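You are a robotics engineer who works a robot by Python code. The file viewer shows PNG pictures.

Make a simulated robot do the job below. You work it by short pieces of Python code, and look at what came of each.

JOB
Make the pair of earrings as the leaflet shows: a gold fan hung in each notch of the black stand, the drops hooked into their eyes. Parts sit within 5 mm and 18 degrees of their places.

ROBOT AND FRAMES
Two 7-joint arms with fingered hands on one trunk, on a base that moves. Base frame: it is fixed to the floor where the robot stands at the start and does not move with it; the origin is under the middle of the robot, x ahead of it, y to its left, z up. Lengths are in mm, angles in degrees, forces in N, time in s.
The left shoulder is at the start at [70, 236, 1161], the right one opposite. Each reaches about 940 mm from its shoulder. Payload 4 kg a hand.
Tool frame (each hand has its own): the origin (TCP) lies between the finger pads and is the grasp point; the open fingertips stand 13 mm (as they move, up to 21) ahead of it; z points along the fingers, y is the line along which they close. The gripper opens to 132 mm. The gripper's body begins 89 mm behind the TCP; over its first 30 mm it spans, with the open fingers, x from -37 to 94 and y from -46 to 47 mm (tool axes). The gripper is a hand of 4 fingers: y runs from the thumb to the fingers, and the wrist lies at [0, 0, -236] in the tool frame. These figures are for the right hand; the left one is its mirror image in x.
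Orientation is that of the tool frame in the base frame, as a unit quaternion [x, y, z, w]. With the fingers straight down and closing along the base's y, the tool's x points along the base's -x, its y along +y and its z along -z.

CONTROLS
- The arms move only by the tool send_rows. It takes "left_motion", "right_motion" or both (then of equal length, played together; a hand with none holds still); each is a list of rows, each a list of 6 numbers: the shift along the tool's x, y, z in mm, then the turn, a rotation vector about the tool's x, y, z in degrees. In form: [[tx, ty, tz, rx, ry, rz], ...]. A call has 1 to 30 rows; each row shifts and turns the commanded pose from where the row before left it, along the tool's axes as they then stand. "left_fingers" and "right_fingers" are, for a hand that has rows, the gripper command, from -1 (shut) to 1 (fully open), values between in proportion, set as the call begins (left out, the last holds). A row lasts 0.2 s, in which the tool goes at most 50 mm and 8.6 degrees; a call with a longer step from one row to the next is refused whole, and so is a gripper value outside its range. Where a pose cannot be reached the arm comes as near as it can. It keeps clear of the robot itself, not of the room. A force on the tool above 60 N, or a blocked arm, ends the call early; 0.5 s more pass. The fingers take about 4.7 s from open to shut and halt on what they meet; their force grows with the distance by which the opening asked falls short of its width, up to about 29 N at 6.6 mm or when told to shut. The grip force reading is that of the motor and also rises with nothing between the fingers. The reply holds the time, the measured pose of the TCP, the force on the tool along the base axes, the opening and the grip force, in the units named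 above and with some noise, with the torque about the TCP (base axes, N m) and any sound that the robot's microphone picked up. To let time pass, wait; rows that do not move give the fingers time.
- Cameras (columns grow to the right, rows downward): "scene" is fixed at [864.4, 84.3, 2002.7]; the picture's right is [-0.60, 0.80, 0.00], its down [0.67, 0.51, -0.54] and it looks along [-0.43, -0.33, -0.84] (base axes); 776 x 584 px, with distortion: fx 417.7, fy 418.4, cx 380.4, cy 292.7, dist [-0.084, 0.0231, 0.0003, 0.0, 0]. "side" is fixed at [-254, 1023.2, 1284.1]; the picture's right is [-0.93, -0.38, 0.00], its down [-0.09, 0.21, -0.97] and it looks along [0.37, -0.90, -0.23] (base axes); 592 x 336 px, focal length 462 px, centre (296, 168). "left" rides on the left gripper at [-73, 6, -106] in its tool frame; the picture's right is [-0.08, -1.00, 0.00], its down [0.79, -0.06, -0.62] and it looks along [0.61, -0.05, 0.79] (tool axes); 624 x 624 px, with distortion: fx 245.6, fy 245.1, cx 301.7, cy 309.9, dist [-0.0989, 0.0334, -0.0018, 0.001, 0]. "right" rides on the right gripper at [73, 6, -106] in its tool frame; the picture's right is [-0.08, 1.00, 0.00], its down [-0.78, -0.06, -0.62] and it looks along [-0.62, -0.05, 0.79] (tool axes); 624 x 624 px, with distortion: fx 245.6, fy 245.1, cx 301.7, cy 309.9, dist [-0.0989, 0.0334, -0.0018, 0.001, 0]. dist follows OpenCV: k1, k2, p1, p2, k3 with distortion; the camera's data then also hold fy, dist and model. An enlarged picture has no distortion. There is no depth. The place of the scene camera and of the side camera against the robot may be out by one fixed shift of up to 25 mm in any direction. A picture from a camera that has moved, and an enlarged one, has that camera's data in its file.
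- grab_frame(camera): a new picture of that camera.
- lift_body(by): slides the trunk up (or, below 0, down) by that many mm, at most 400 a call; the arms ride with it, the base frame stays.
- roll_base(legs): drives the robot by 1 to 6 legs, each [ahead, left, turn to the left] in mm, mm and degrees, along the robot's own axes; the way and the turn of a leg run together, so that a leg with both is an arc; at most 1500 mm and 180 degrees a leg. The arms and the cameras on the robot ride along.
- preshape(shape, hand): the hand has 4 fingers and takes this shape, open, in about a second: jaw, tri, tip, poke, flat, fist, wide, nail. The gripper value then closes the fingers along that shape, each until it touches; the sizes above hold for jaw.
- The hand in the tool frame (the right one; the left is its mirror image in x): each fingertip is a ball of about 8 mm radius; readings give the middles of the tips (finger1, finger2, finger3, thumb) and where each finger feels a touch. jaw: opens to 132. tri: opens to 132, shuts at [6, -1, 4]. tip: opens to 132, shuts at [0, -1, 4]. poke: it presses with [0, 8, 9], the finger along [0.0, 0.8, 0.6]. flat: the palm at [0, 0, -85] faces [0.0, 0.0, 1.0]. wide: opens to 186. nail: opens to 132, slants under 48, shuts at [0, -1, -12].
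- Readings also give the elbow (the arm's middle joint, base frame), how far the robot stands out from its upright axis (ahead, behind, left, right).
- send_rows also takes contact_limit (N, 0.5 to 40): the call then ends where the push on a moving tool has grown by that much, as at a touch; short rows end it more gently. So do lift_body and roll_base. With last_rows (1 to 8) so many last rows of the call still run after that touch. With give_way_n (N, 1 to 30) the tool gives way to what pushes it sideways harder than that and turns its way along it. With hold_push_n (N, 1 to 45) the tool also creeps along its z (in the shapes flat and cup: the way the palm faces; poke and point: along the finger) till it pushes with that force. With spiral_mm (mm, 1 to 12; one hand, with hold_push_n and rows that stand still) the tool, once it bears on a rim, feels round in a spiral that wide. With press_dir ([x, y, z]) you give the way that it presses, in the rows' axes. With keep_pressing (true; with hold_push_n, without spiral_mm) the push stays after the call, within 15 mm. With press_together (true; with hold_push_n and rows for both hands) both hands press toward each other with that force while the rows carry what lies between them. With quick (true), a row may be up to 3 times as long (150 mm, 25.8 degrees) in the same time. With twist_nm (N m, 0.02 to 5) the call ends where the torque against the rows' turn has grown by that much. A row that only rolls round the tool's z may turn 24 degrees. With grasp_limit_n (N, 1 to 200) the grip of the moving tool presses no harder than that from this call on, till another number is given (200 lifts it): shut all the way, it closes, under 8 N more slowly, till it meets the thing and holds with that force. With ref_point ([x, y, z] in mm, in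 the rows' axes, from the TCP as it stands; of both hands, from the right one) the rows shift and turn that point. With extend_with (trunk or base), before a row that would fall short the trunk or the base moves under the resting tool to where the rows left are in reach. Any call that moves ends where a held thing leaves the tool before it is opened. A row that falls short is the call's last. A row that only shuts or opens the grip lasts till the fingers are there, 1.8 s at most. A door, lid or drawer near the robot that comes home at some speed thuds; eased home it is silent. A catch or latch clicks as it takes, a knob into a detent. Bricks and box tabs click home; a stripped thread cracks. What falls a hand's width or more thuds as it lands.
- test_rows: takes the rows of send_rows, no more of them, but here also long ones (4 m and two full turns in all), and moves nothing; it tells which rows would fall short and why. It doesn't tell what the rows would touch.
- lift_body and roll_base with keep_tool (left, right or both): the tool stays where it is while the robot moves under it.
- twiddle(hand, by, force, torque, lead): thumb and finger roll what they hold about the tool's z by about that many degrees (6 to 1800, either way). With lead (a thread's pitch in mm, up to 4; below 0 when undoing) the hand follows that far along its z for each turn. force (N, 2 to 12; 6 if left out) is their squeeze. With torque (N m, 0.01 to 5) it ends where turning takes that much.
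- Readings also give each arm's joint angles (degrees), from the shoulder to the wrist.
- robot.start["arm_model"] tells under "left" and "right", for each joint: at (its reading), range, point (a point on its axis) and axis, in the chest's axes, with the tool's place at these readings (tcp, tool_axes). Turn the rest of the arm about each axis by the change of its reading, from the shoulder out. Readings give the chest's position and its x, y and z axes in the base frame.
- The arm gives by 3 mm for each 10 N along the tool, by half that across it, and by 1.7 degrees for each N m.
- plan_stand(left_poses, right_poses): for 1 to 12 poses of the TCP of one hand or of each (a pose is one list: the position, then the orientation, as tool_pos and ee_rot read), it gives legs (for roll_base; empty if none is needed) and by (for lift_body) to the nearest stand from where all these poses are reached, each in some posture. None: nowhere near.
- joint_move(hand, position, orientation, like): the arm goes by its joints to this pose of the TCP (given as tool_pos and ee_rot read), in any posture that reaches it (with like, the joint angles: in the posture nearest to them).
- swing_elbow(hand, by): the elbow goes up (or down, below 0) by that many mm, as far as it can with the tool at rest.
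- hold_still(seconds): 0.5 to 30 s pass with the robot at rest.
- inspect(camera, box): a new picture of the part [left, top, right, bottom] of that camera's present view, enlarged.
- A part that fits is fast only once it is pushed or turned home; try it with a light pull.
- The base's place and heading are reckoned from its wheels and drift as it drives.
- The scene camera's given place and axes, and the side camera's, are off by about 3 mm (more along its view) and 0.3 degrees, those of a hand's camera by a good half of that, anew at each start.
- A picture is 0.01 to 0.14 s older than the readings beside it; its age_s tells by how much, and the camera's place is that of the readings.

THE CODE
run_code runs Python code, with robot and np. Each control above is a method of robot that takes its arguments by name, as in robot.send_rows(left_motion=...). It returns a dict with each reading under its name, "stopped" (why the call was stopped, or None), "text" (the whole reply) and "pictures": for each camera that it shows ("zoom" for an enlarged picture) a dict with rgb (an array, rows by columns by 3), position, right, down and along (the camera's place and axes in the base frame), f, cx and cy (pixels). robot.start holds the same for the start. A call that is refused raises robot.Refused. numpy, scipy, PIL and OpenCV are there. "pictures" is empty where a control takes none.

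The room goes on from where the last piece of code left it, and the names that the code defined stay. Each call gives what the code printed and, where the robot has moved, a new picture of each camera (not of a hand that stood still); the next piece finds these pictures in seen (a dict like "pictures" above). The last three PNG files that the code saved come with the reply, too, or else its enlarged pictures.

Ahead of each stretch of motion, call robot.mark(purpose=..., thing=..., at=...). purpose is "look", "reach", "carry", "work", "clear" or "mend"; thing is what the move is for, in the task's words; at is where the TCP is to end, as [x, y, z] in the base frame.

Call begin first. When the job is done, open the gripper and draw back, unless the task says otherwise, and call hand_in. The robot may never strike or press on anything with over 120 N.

Request:
begin()

```text
The code runs in /workdir/runs/start0.
time: 0.0
left_tool_pos: [434.5, 214.8, 1151.7]
left_ee_rot: [0.0, 1.0, 0.001, -0.001]
left_ft_force: [-1.0, 0.2, -0.4]
left_torque: [0.02, 0.02, -0.02]
left_grip_width: 131.7
left_gripper_force: 0.1
left_shape: jaw
left_fingertips: [[-23.4, 74.3, 4.8], [0.2, 74.1, 5.5], [23.0, 73.4, 4.2], [-0.2, -75.7, 4.1]]
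left_joint angles: [156.9, 34.0, -124.7, 109.6, -83.7, 51.6, -118.8]
left_elbow: [205.8, 408.5, 1433.3]
right_tool_pos: [453.8, -174.2, 1154.1]
right_ee_rot: [0.0, 1.0, -0.001, -0.001]
right_ft_force: [0.3, -0.1, 0.1]
right_torque: [-0.02, 0.01, 0.02]
right_grip_width: 131.7
right_gripper_force: 0.0
right_shape: jaw
right_fingertips: [[22.8, 73.5, 4.9], [0.2, 74.1, 5.1], [-23.4, 73.5, 5.2], [-0.4, -74.5, 3.7]]
right_joint angles: [152.2, 28.7, -120.1, 104.7, -83.7, 51.5, 64.0]
right_elbow: [233.1, -379.4, 1435.0]
trunk travel left (down, up): [-640.0, 300.0]
robot x, y, heading: [-0.1, -0.7, 0.0]
stands out: [536.0, 288.0, 488.0, 456.0]
chest position: [3.1, -0.4, 1159.9]
chest axes: [[1.0, 0.0, -0.0028], [0.0, 1.0, -0.0002], [0.0028, 0.0002, 1.0]]
at 0 s; pictures: scene, right, left, side
```

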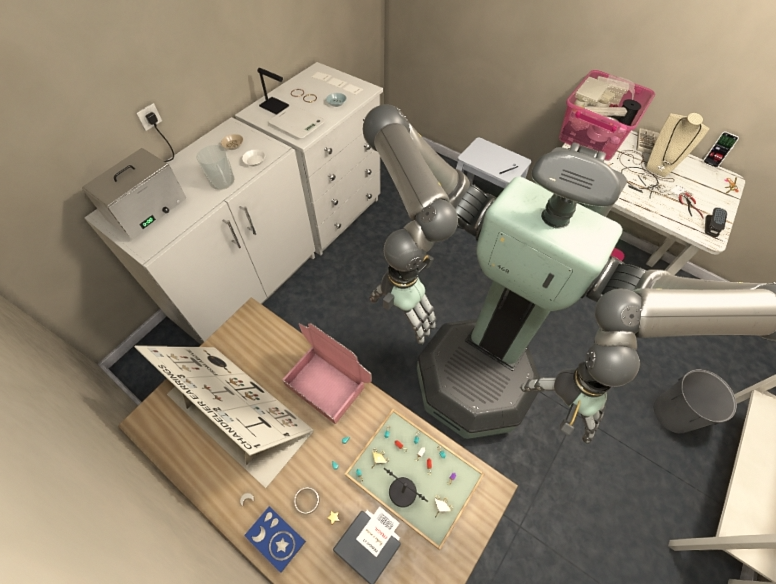

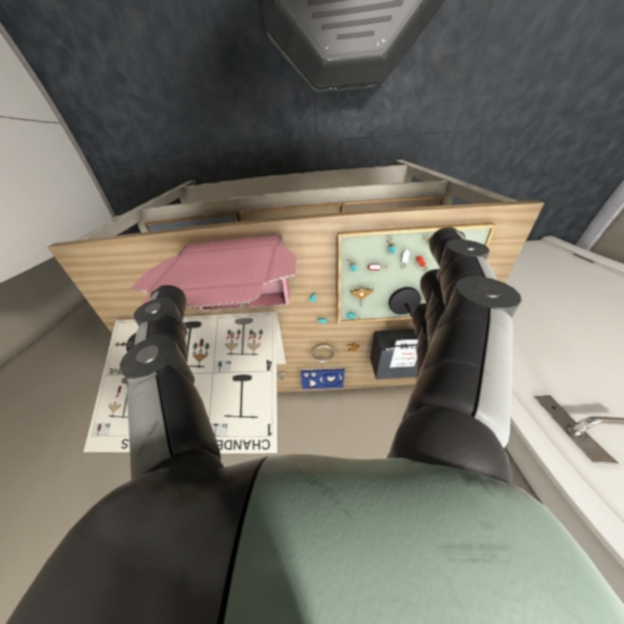

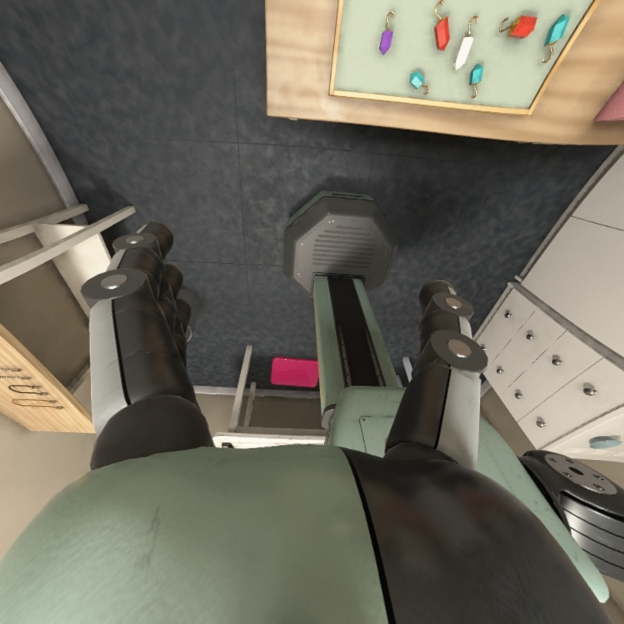

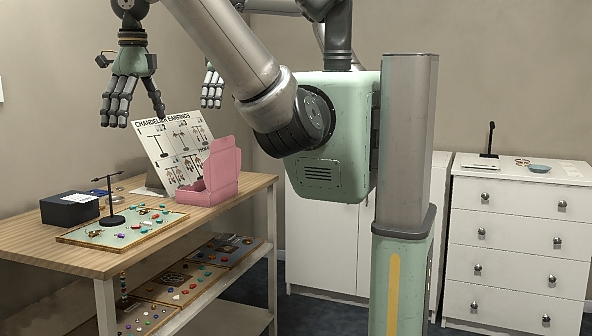

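```python
from PIL import Image
def sv(r,name):
    p=r['pictures']; k=list(p)[0]
    Image.fromarray(p[k]['rgb']).save(name); print(name,p[k]['rgb'].shape,{a:b for a,b in p[k].items() if a!='rgb'})
    return p[k]
a=sv(robot.inspect(camera='right',box=[80,300,290,460]),'a.png')
Image.fromarray(a['rgb'][::-1,::-1]).save('a.png')
b=sv(robot.inspect(camera='scene',box=[335,400,495,560]),'b.png')
c=sv(robot.inspect(camera='side',box=[50,160,200,260]),'c.png')
print(robot.start.keys()); print(robot.start['arm_model'])
```

```text
a.png (624, 624, 3) {'position': array([ 378.9, -168.7, 1259.2]), 'right': array([ 0.0776,  0.997 , -0.0012]), 'down': array([ 0.7856, -0.0604,  0.6159]), 'along': array([ 0.6139, -0.0487, -0.7878]), 'f': 669.3, 'cx': 655.8, 'cy': 102.7, 'age_s': 0.028}
b.png (584, 776, 3) {'position': array([ 864.4,   84.3, 2002.7]), 'right': array([-0.6021,  0.7984,  0.    ]), 'down': array([ 0.6697,  0.505 , -0.5445]), 'along': array([-0.4347, -0.3279, -0.8388]), 'f': 1440.0, 'cx': 263.6, 'cy': -371.5, 'age_s': 0.027}
c.png (336, 592, 3) {'position': array([-254. , 1023.2, 1284.1]), 'right': array([-0.9266, -0.376 ,  0.    ]), 'down': array([-0.0857,  0.2113, -0.9737]), 'along': array([ 0.3661, -0.9022, -0.228 ]), 'f': 1550.9, 'cx': 870.6, 'cy': 26.9, 'age_s': 0.039}
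dict_keys(['stopped', 'text', 'time', 'left_tool_pos', 'left_ee_rot', 'left_ft_force', 'left_torque', 'left_grip_width', 'left_gripper_force', 'left_shape', 'left_fingertips', 'left_joint angles', 'left_elbow', 'right_tool_pos', 'right_ee_rot', 'right_ft_force', 'right_torque', 'right_grip_width', 'right_gripper_force', 'right_shape', 'right_fingertips', 'right_joint angles', 'right_elbow', 'trunk travel left (down, up)', 'robot x, y, heading', 'stands out', 'chest position', 'chest axes', 'pictures', 'arm_model'])
{'left': {'at': [156.88, 34.03, -124.68, 109.57, -83.72, 51.63, -118.77], 'range': [[-66.0, 170.0], [-23.0, 147.0], [-147.0, 147.0], [2.0, 144.0], [-84.0, 84.0], [-115.0, 115.0], [-172.0, 172.0]], 'point': [[66.7, 162.0, 0.5], [66.7, 235.3, 0.5], [100.4, 293.6, 80.0], [201.1, 408.2, 272.0], [373.4, 185.2, 278.3], [427.5, 214.9, 229.8], [427.8, 214.9, 174.8]], 'axis': [[0.0, -1.0, -0.0002], [-0.9208, -0.0001, 0.39], [-0.3232, -0.5595, -0.7632], [0.633, 0.4716, -0.6139], [-0.5402, -0.2989, -0.7867], [-0.4819, 0.8762, -0.002], [-0.0047, -0.0004, 1.0]], 'slides': [False, False, False, False, False, False, False], 'tcp': [428.7, 215.0, -6.5], 'tool_axes': [[-1.0, -0.0008, -0.0047], [-0.0008, 1.0, 0.0004], [0.0047, 0.0004, -1.0]]}, 'right': {'at': [152.17, 28.75, -120.13, 104.69, -83.7, 51.52, 63.99], 'range': [[-66.0, 170.0], [-23.0, 147.0], [-147.0, 147.0], [2.0, 144.0], [-84.0, 84.0], [-115.0, 115.0], [-172.0, 172.0]], 'point': [[66.7, -162.5, 0.4], [66.7, -235.7, 0.4], [109.2, -285.9, 81.3], [228.1, -379.0, 274.4], [389.5, -147.9, 280.6], [444.9, -174.9, 232.0], [445.2, -174.9, 177.0]], 'axis': [[0.0, -1.0, -0.0002], [0.8857, 0.0001, -0.4643], [0.4071, -0.4811, 0.7764], [-0.654, 0.4399, 0.6154], [0.5554, -0.2731, 0.7854], [0.4388, 0.8986, 0.0021], [0.0047, 0.0001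, -1.0]], 'slides': [False, False, False, False, False, False, False], 'tcp': [446.0, -174.8, -4.3], 'tool_axes': [[-1.0, 0.0002, -0.0047], [0.0002, 1.0, 0.0001], [0.0047, 0.0001, -1.0]]}}
at 0 s; pictures: a.png, b.png, c.png
```

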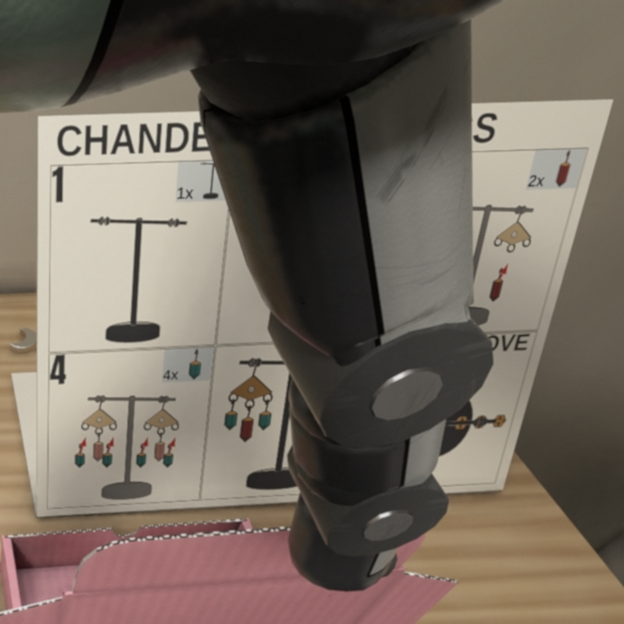

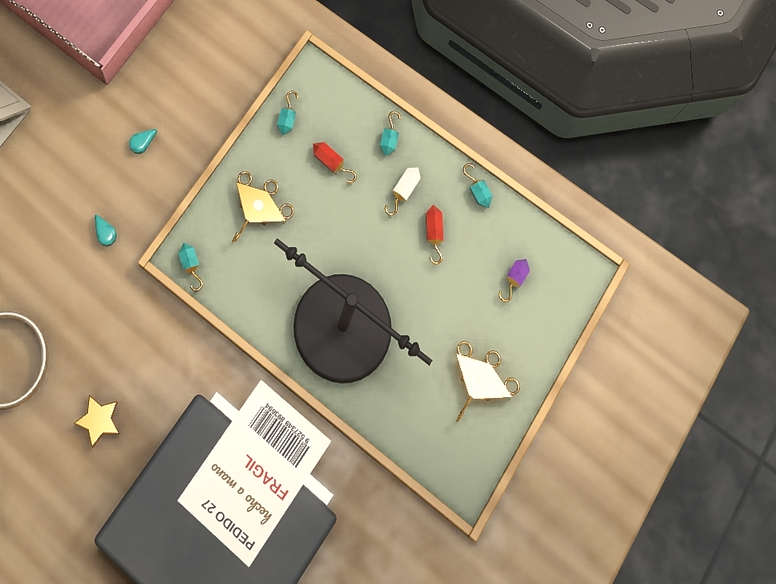

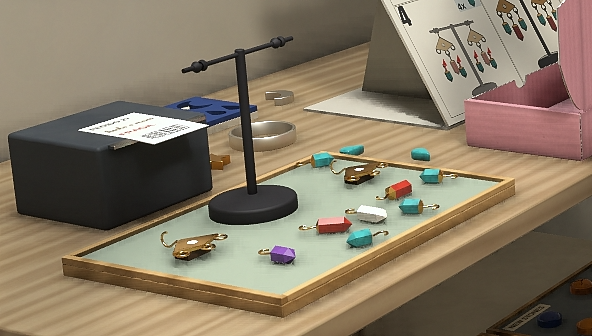

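```python
a=sv(robot.inspect(camera='scene',box=[130,330,320,475]),'a.png')
Image.fromarray(a['rgb'][::-1,::-1]).resize((1552,1168),Image.LANCZOS).save('a.png')
b=sv(robot.inspect(camera='side',box=[125,108,225,200]),'b.png')
Image.fromarray(b['rgb']).resize((1776,1008),Image.LANCZOS).save('b.png')
c=sv(robot.inspect(camera='left',box=[370,0,590,110]),'c.png')
```

```text
a.png (584, 776, 3) {'position': array([ 864.4,   84.3, 2002.7]), 'right': array([-0.6021,  0.7984,  0.    ]), 'down': array([ 0.6697,  0.505 , -0.5445]), 'along': array([-0.4347, -0.3279, -0.8388]), 'f': 1598.3, 'cx': 1003.6, 'cy': -143.0, 'age_s': 0.027}
b.png (336, 592, 3) {'position': array([-254. , 1023.2, 1284.1]), 'right': array([-0.9266, -0.376 ,  0.    ]), 'down': array([-0.0857,  0.2113, -0.9737]), 'along': array([ 0.3661, -0.9022, -0.228 ]), 'f': 1685.8, 'cx': 737.9, 'cy': 219.1, 'age_s': 0.039}
c.png (624, 624, 3) {'position': array([ 508.3,  221.5, 1258.1]), 'right': array([ 7.870e-02, -9.969e-01, -2.000e-04]), 'down': array([-0.7839, -0.062 ,  0.6179]), 'along': array([-0.616 , -0.0484, -0.7863]), 'f': 665.7, 'cx': -195.6, 'cy': 935.7, 'age_s': 0.043}
at 0 s; pictures: a.png, b.png, c.png
```

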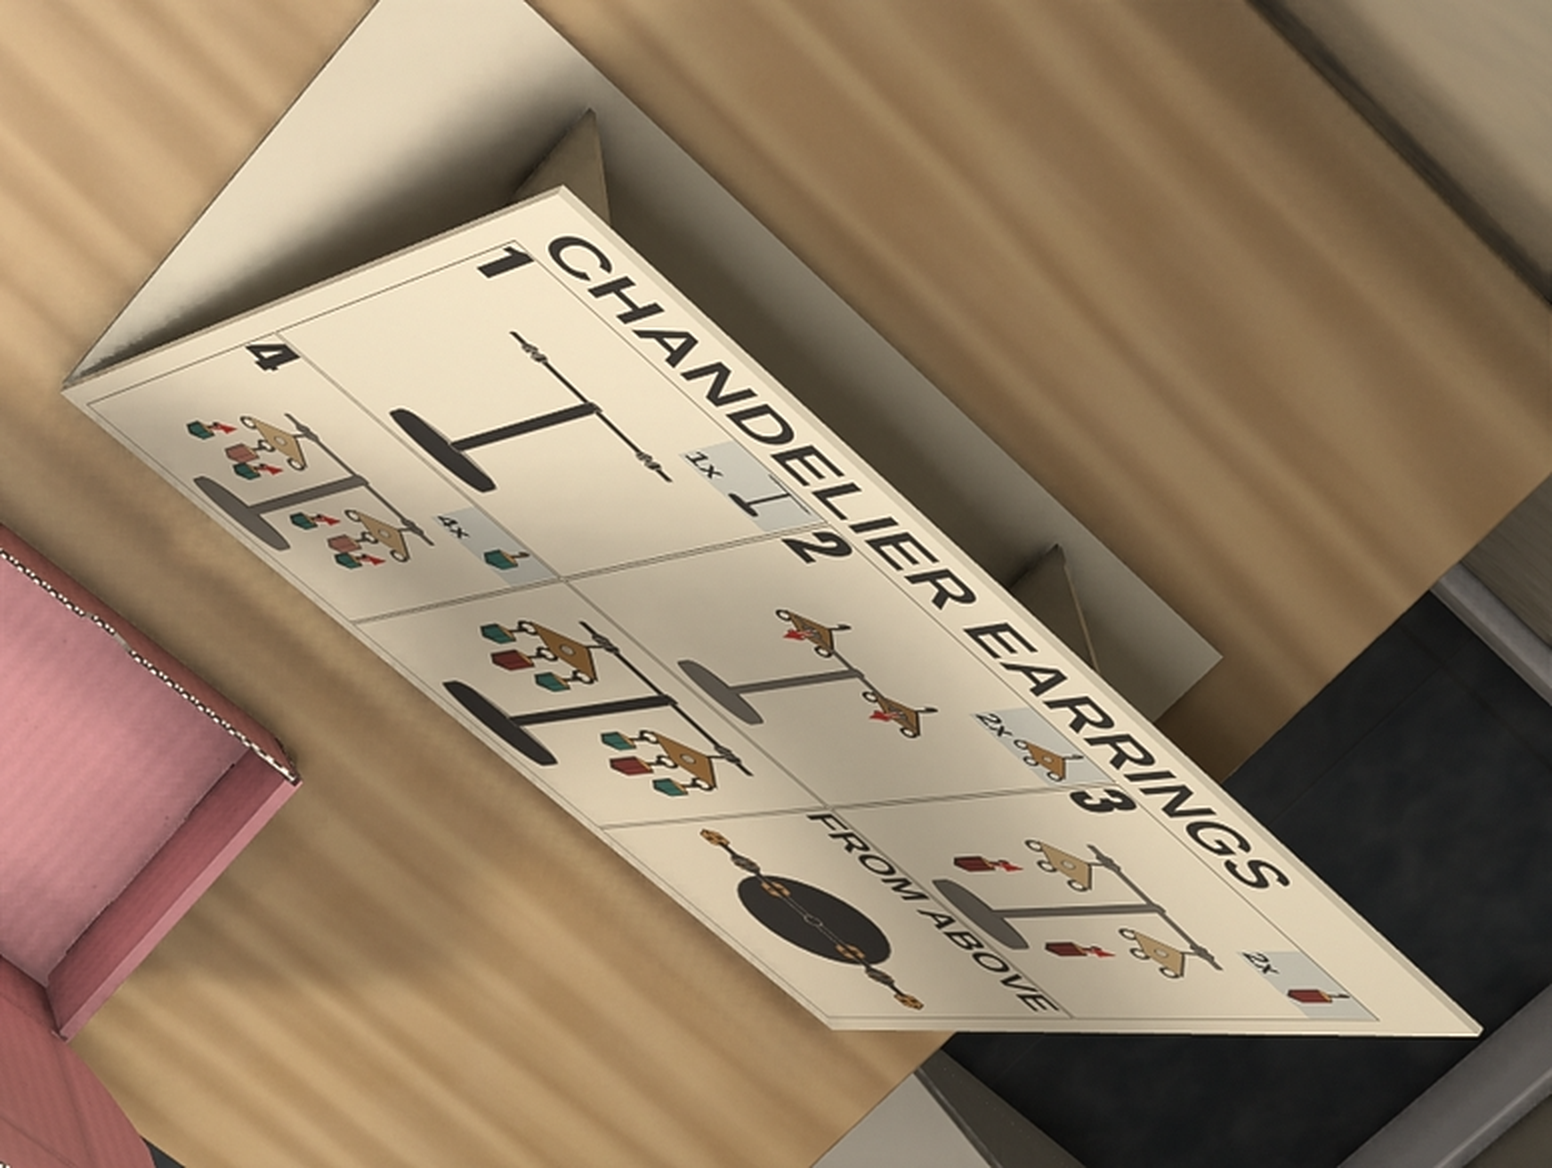

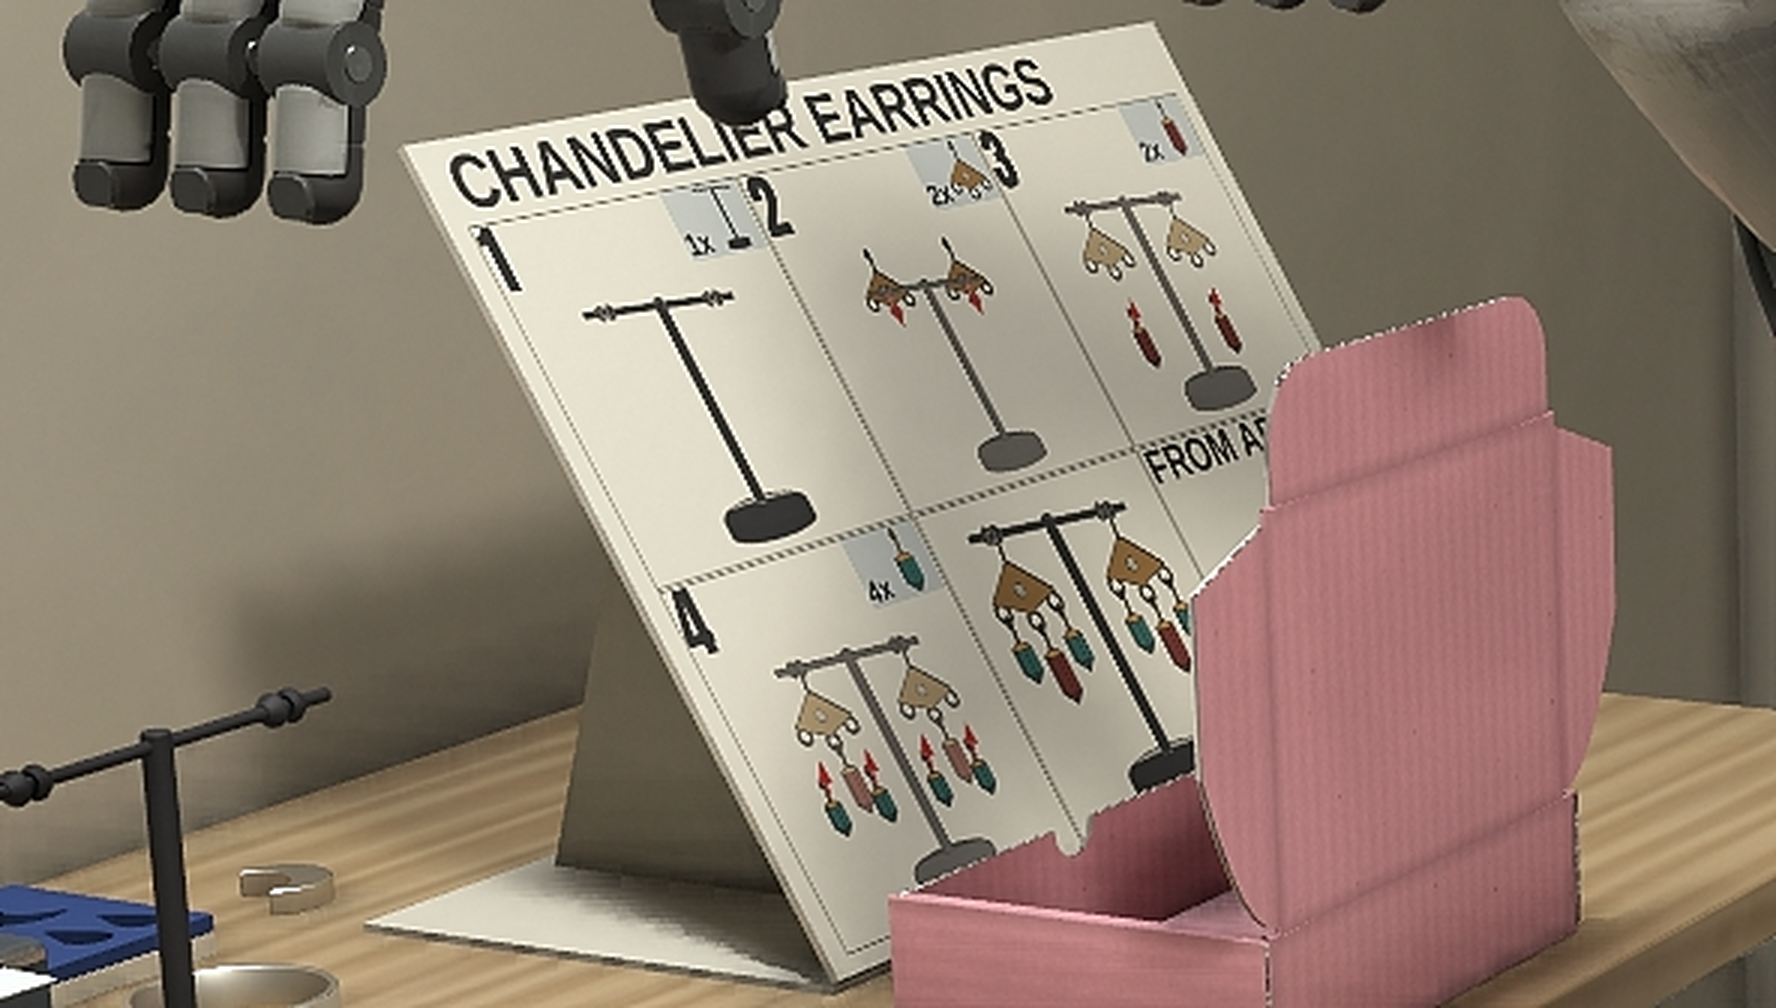

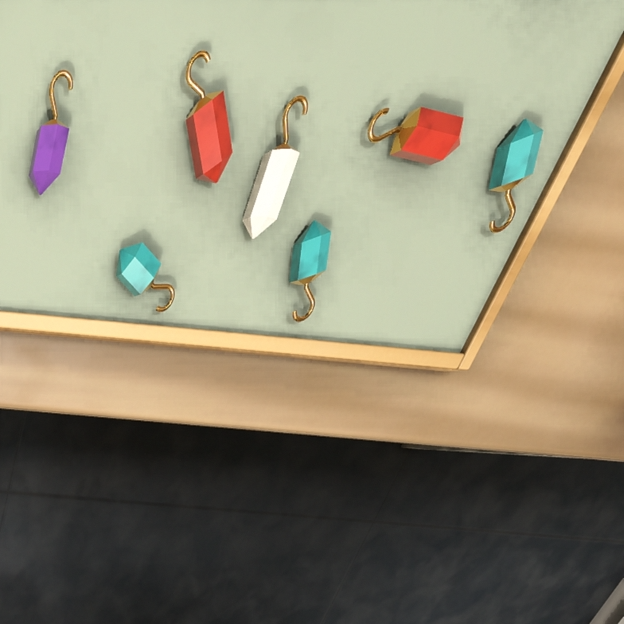

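```python
Z={}
def zoom(cam,box,key,scale=2,save=True):
    r=robot.inspect(camera=cam,box=[int(v) for v in box]); p=list(r['pictures'].values())[0]; Z[key]=p
    im=Image.fromarray(p['rgb'])
    if save: im.resize((int(im.width*scale),int(im.height*scale)),Image.LANCZOS).save(key+'.png')
    print(key,p['rgb'].shape,p['f'],p['cx'],p['cy'])
    return p
zoom('scene',[350,420,450,495],'s1')
zoom('scene',[380,450,480,525],'s2')
zoom('side',[75,195,173,251],'d1',3)
```

```text
s1 (584, 776, 3) 3116.7 238.0 -955.6
s2 (584, 776, 3) 3051.0 15.1 -1160.2
d1 (336, 592, 3) 2769.5 1328.0 -162.0
at 0 s; pictures: s1.png, s2.png, d1.png
```

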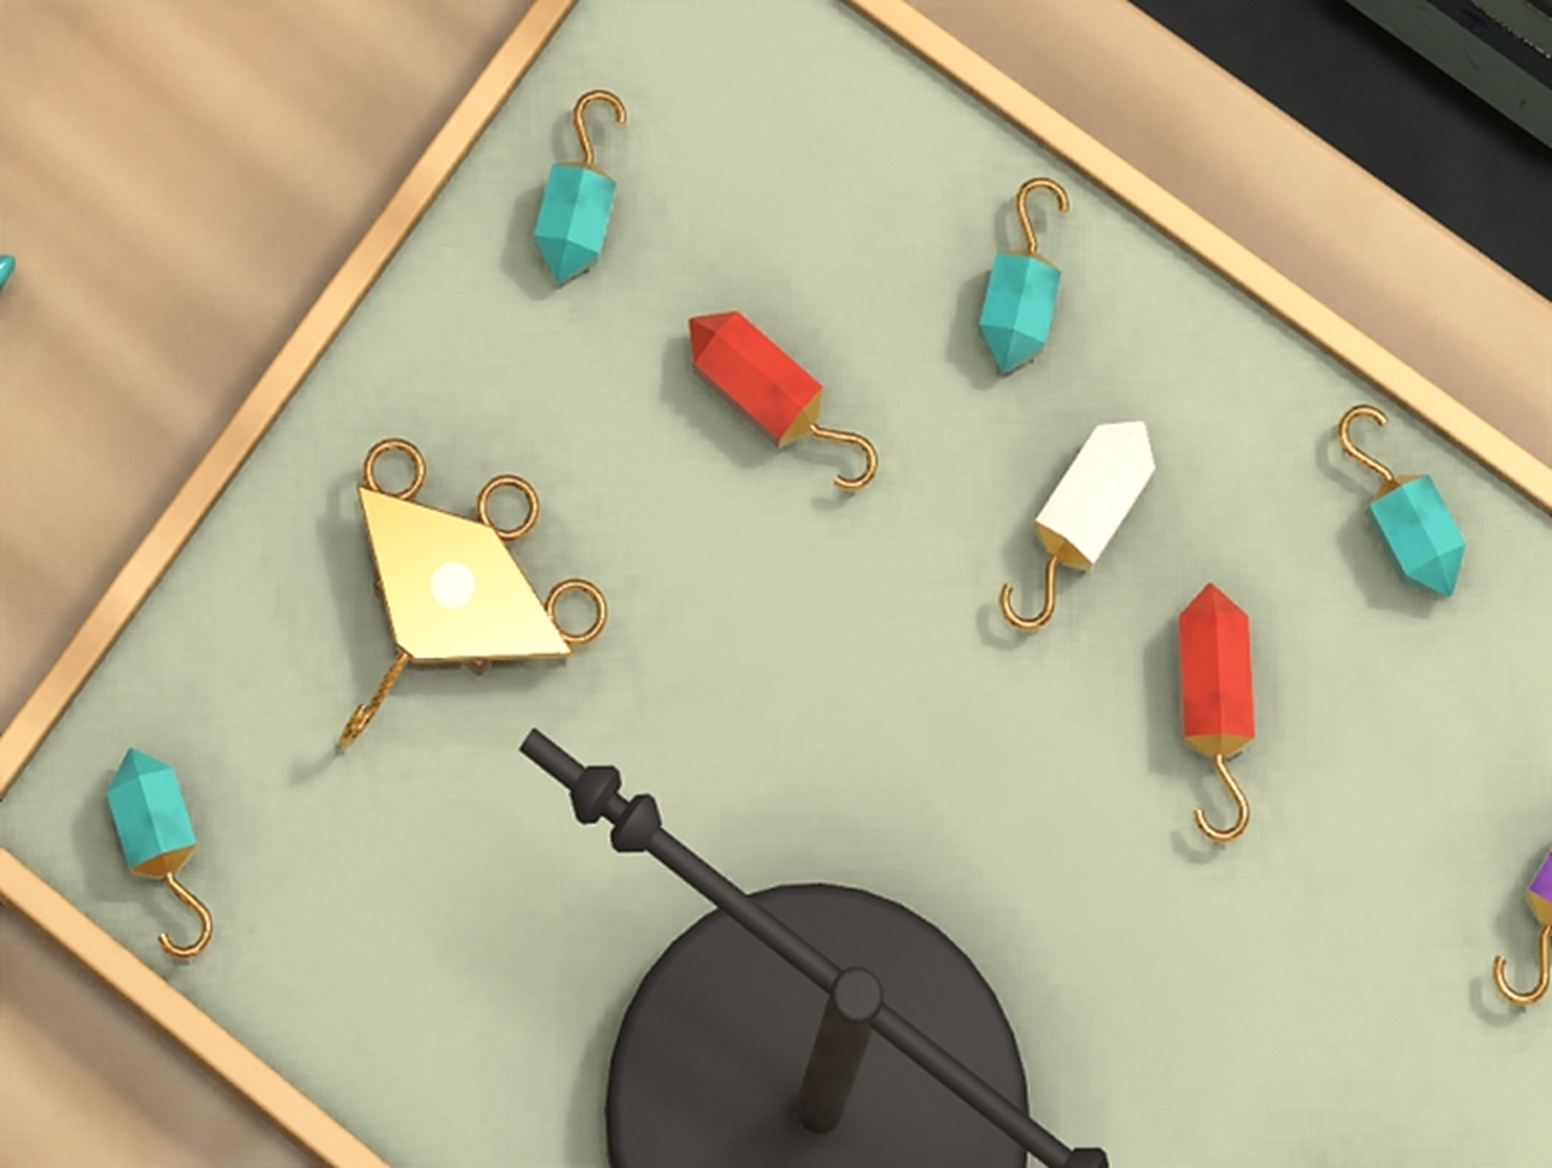

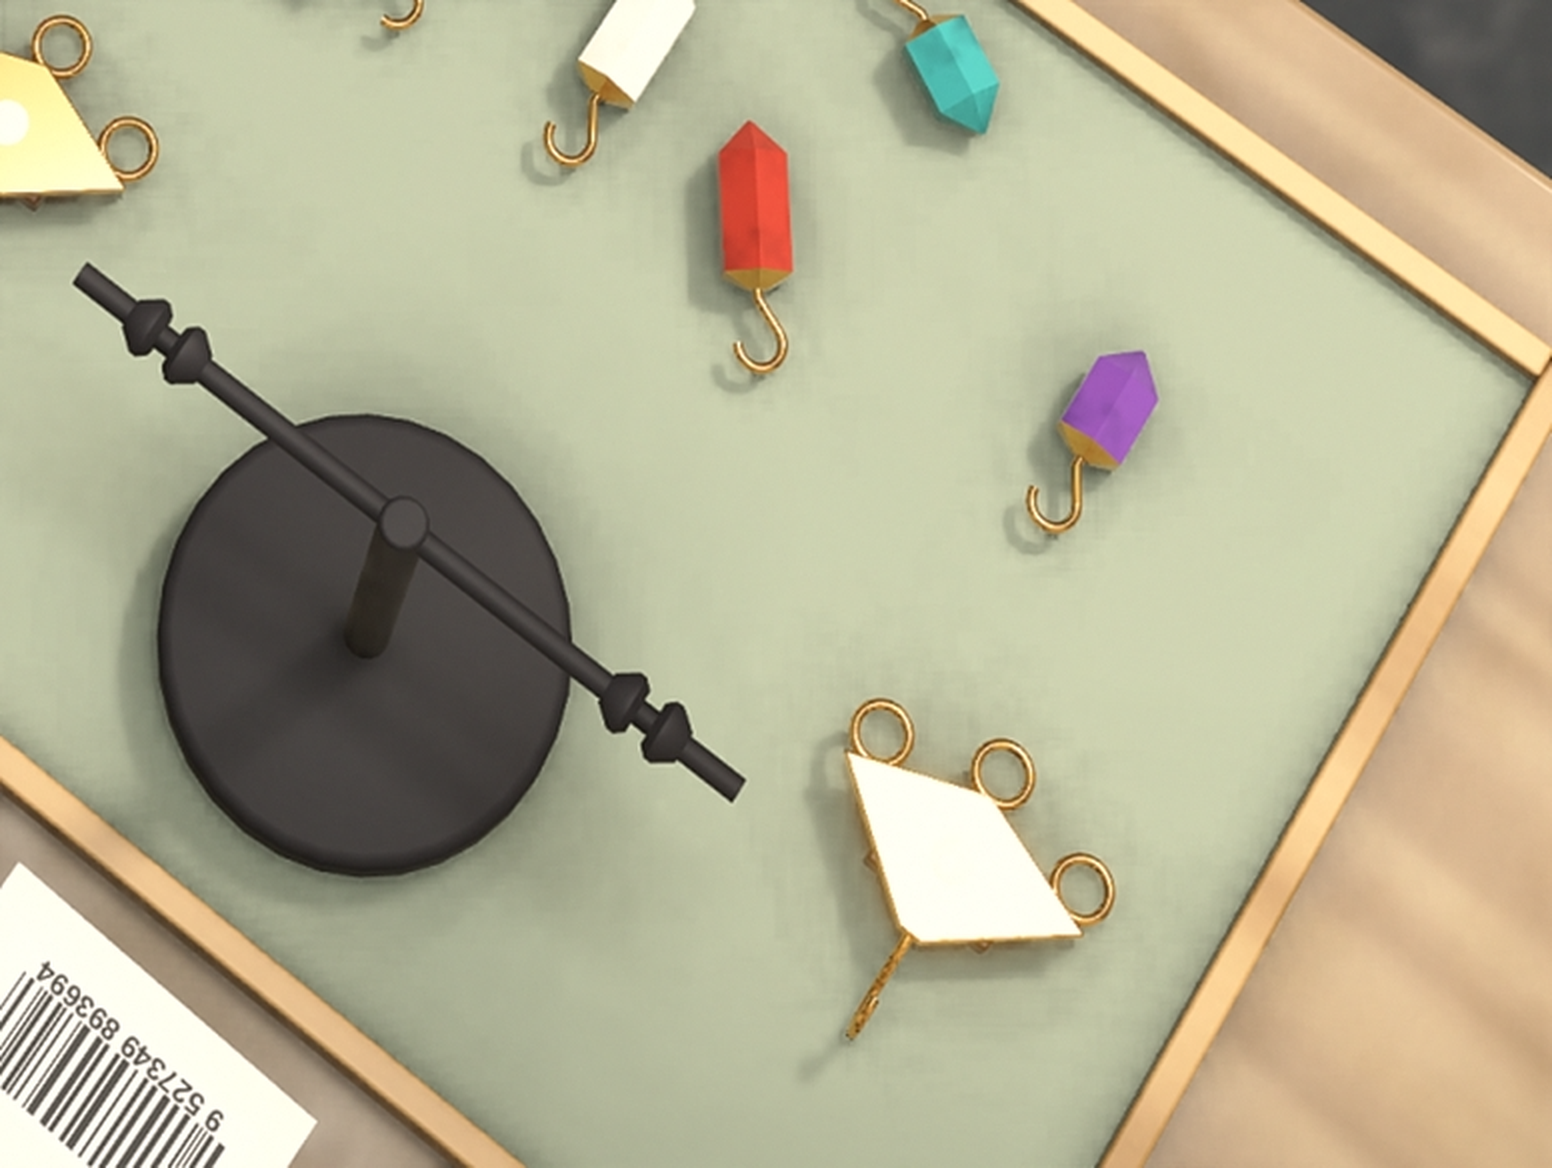

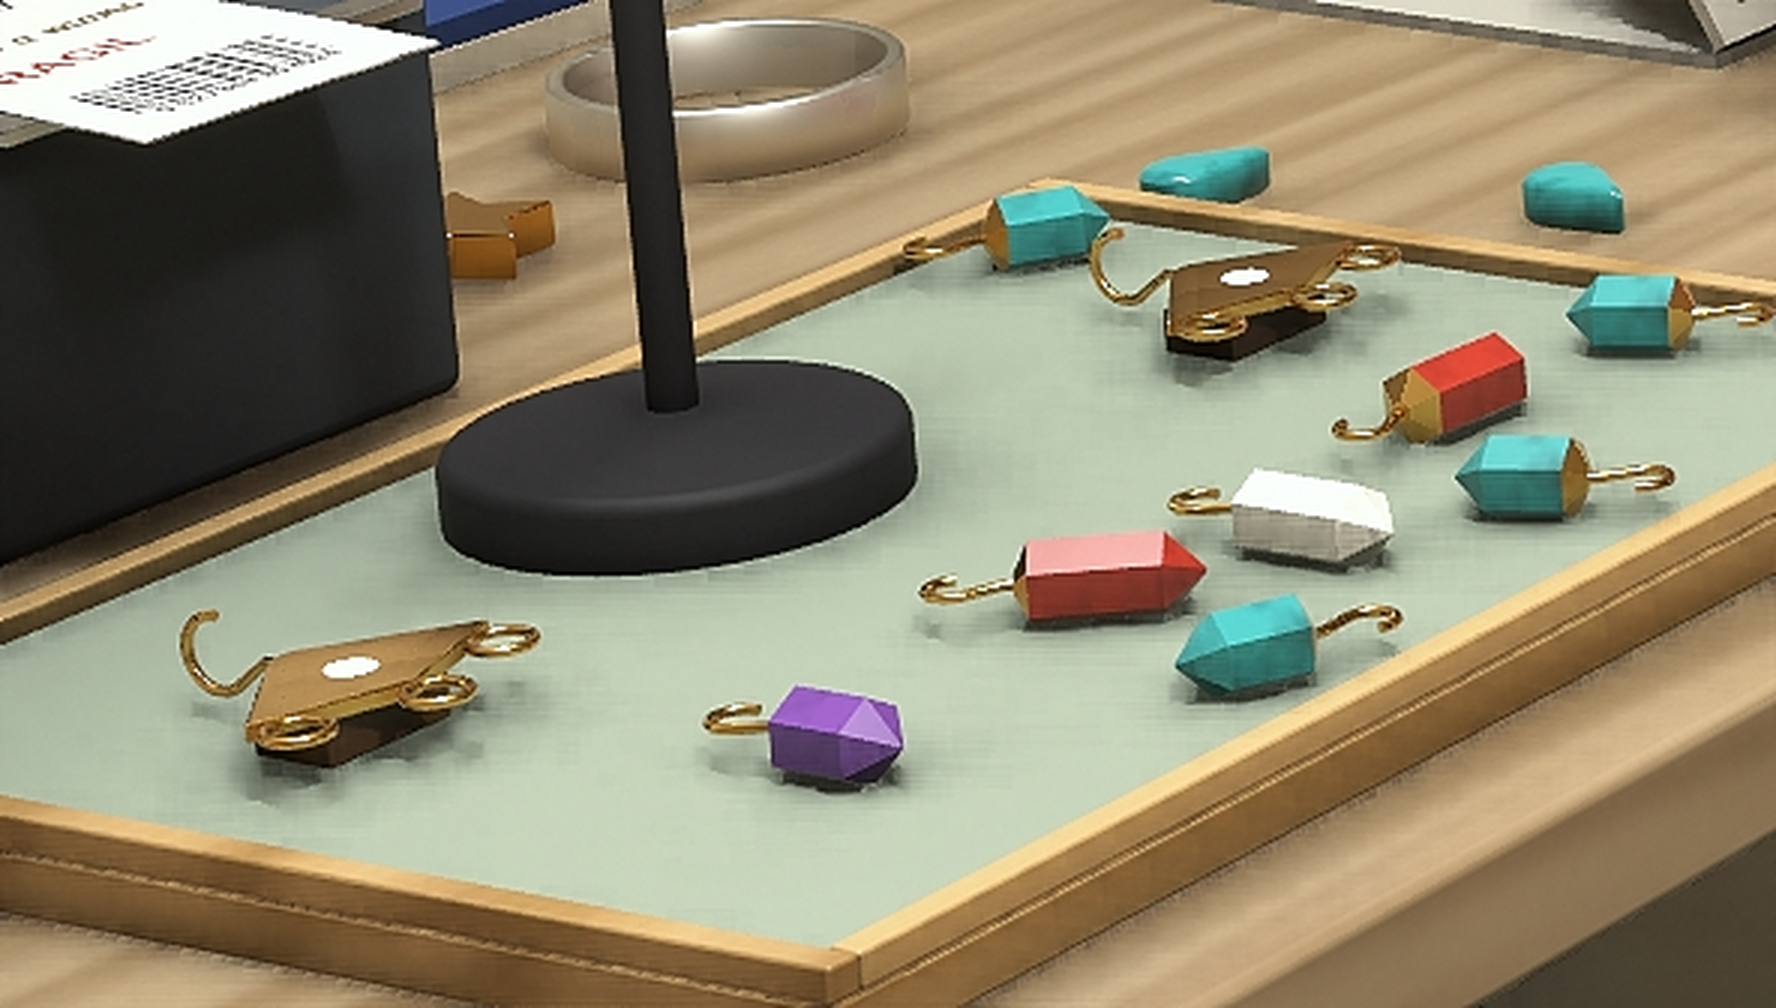

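```python
zoom('side',[80,222,110,242],'d2',3)
zoom('side',[85,165,135,195],'d3',3)
zoom('right',[335,225,440,330],'r1',2)
```

```text
d2 (336, 592, 3) 7385.2 3512.0 -856.0
d3 (336, 592, 3) 5169.7 2379.2 33.6
r1 (624, 624, 3) 1392.1 -189.3 502.4
at 0 s; pictures: d2.png, d3.png, r1.png
```

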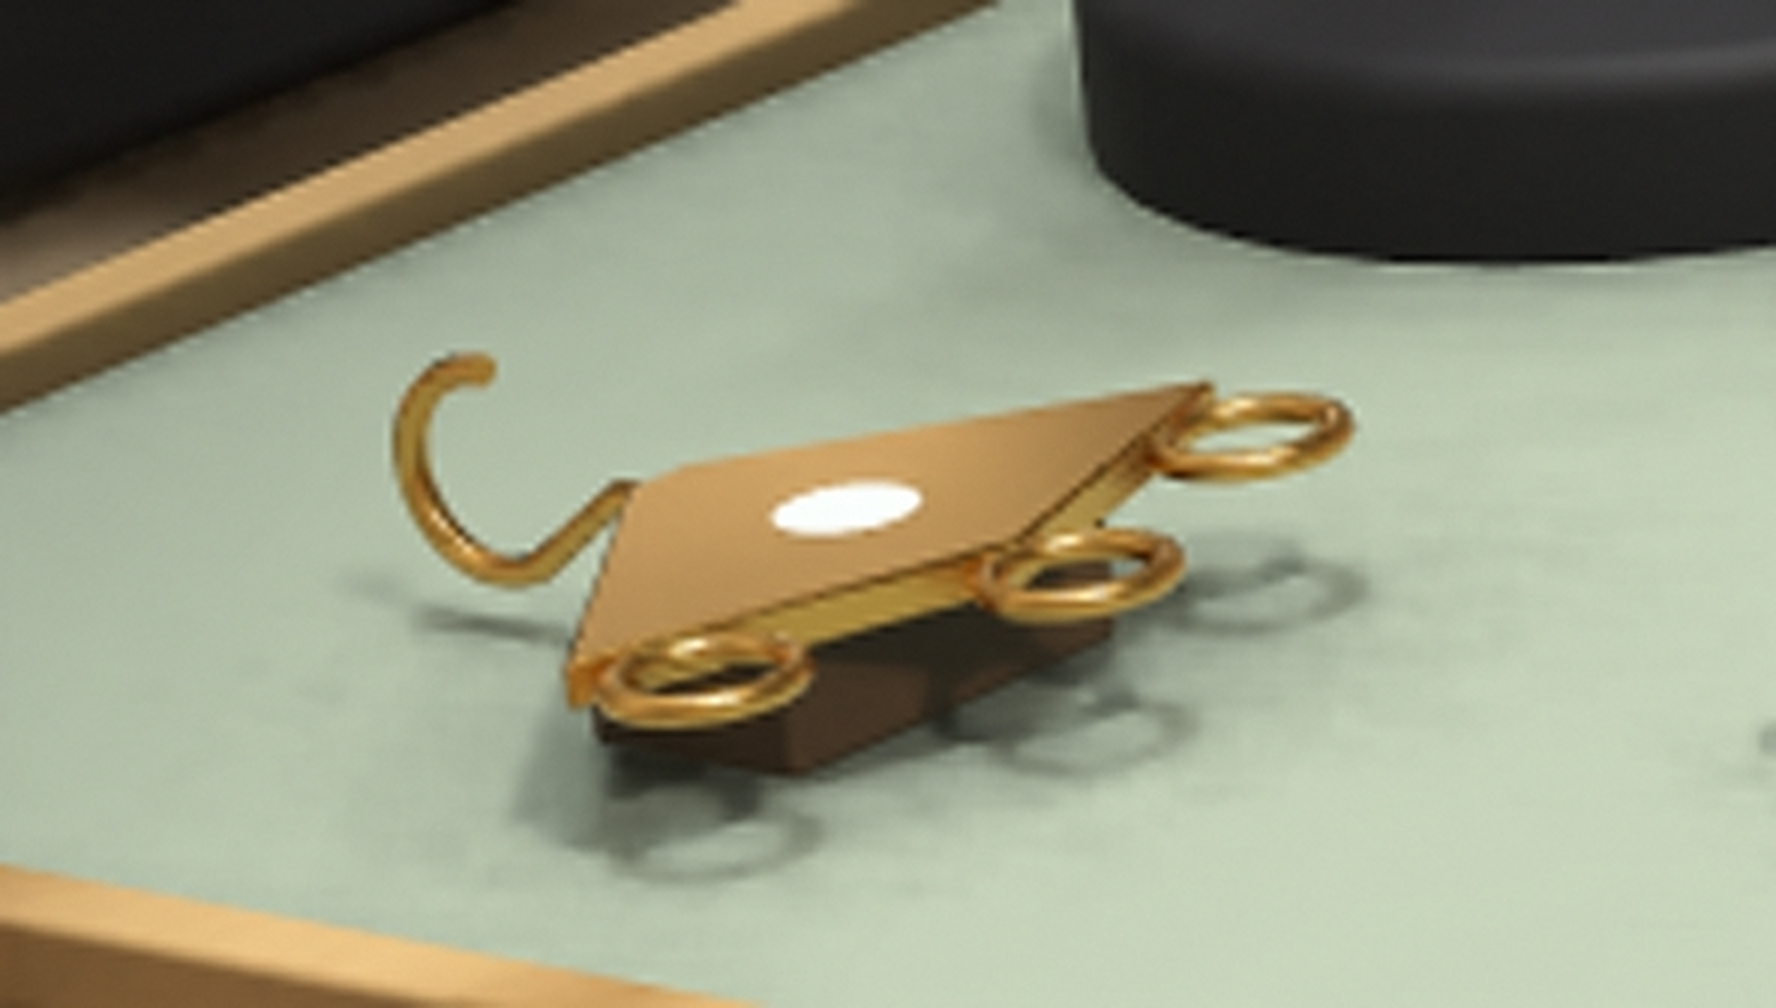

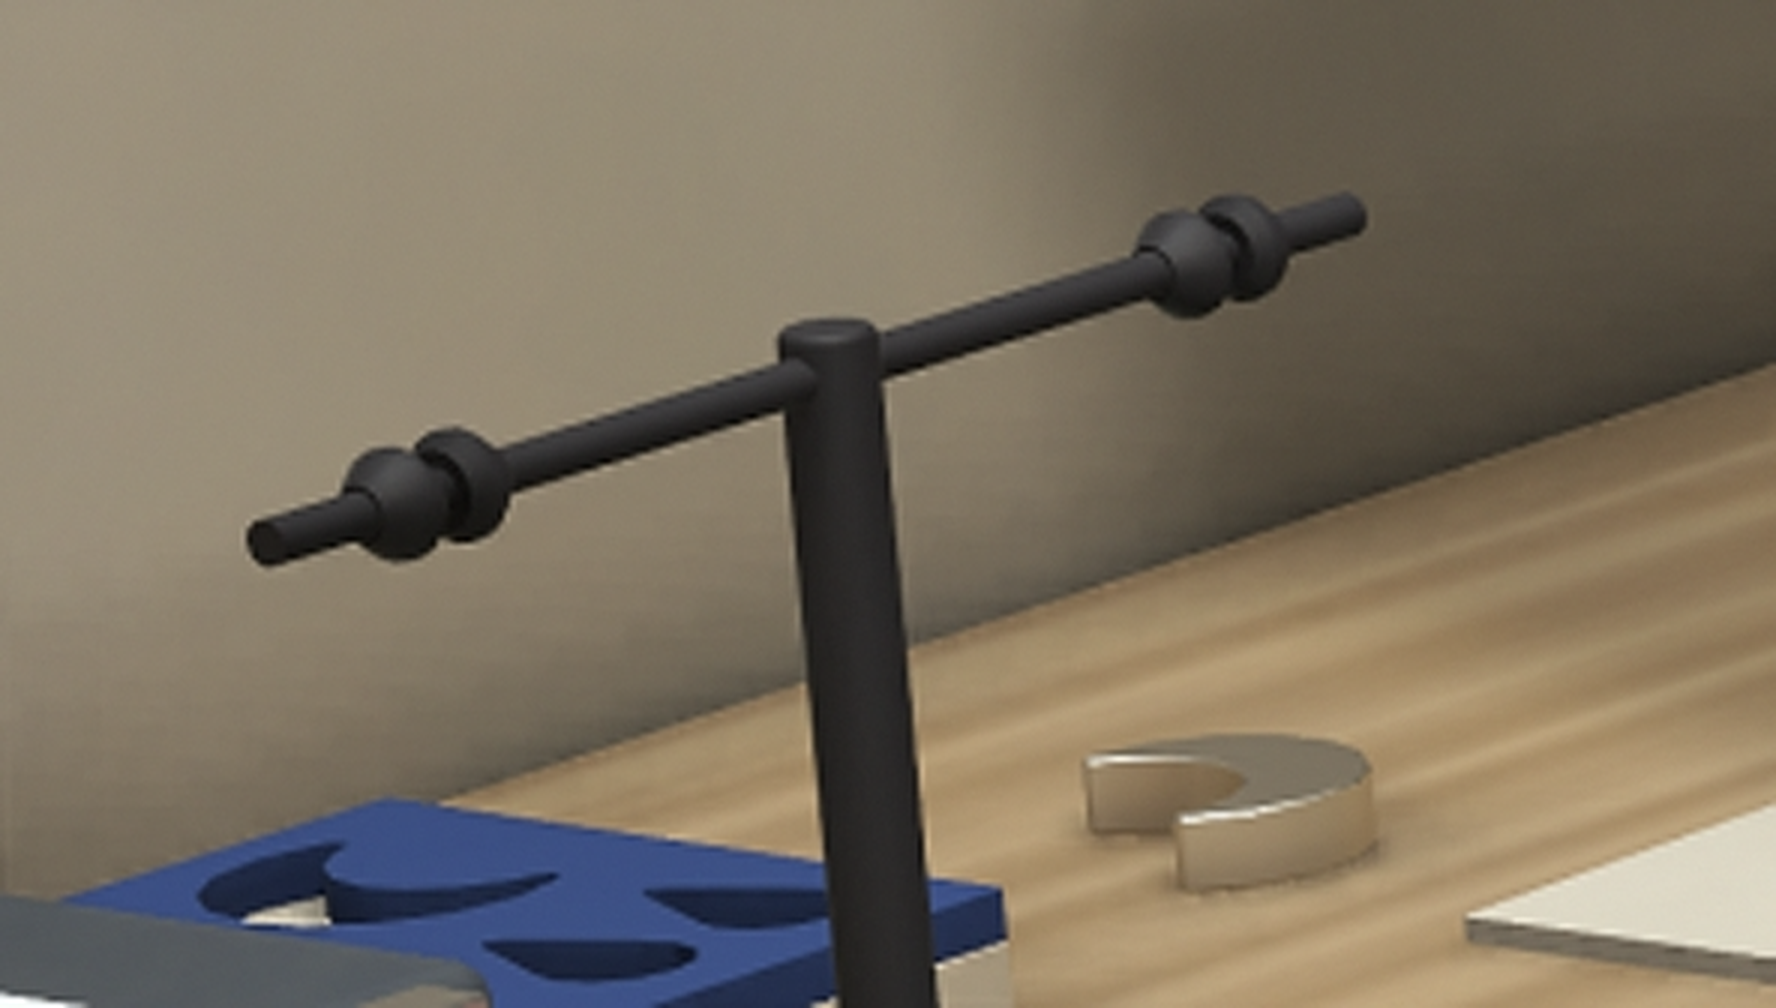

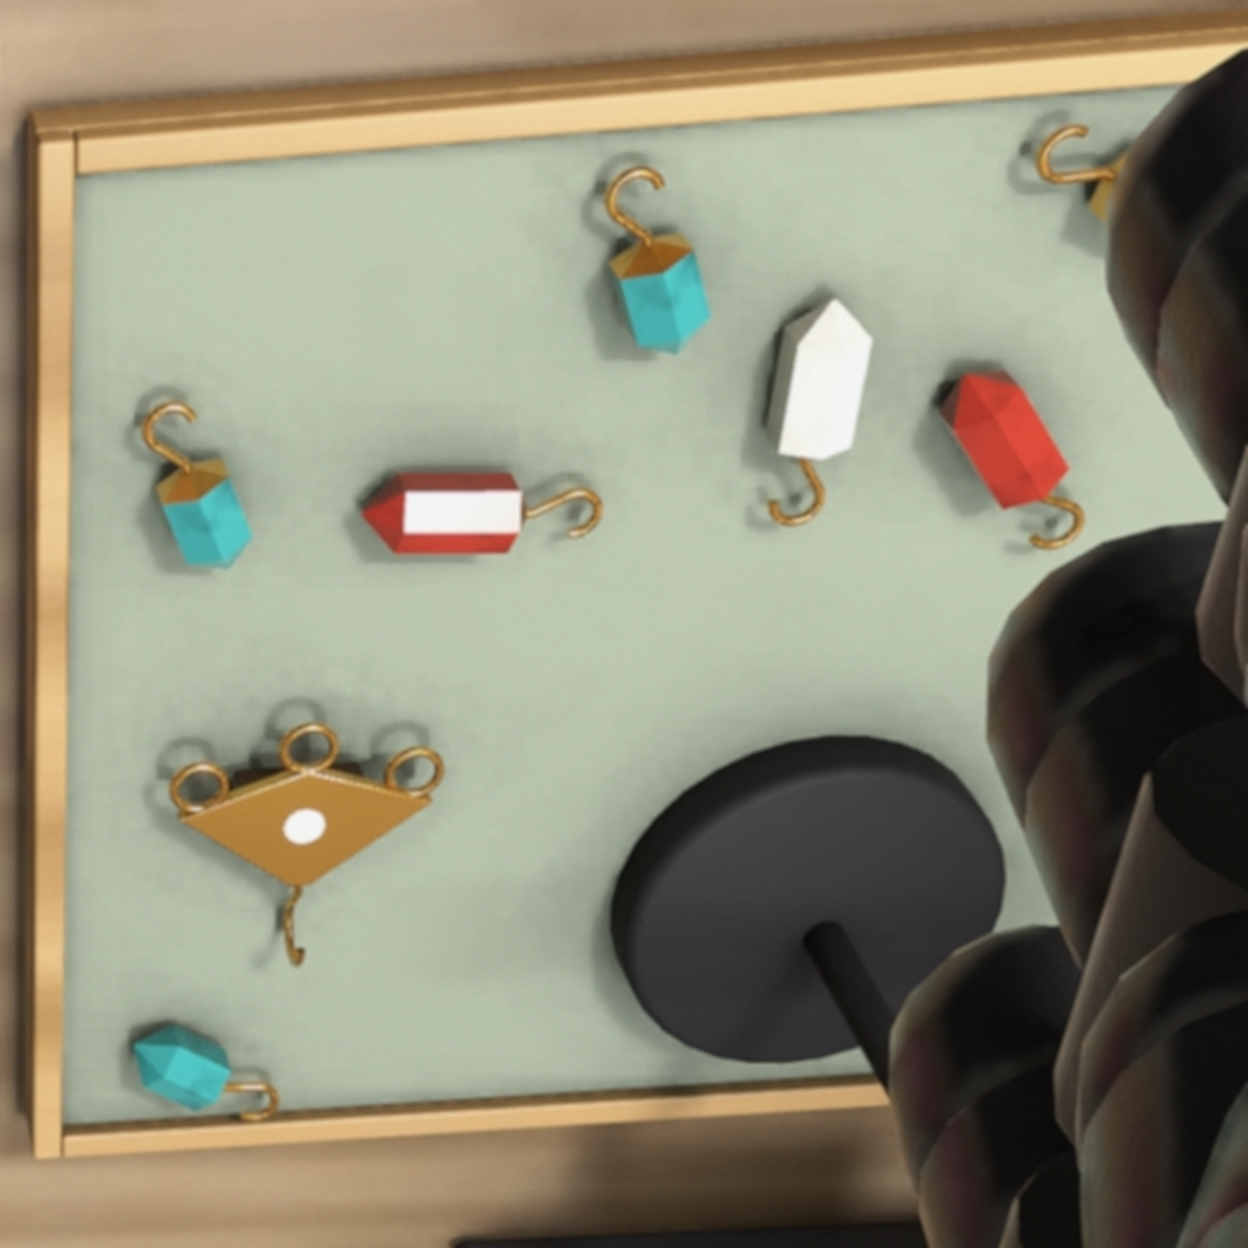

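```python
zoom('left',[370,0,490,110],'l1',2)
zoom('left',[460,0,580,110],'l2',2)
zoom('side',[140,200,190,230],'d4',3)
```

```text
l1 (624, 624, 3) 1182.1 -347.3 1616.2
l2 (624, 624, 3) 1204.2 -813.7 1626.0
d4 (336, 592, 3) 5169.7 1763.2 -358.4
at 0 s; pictures: l1.png, l2.png, d4.png
```

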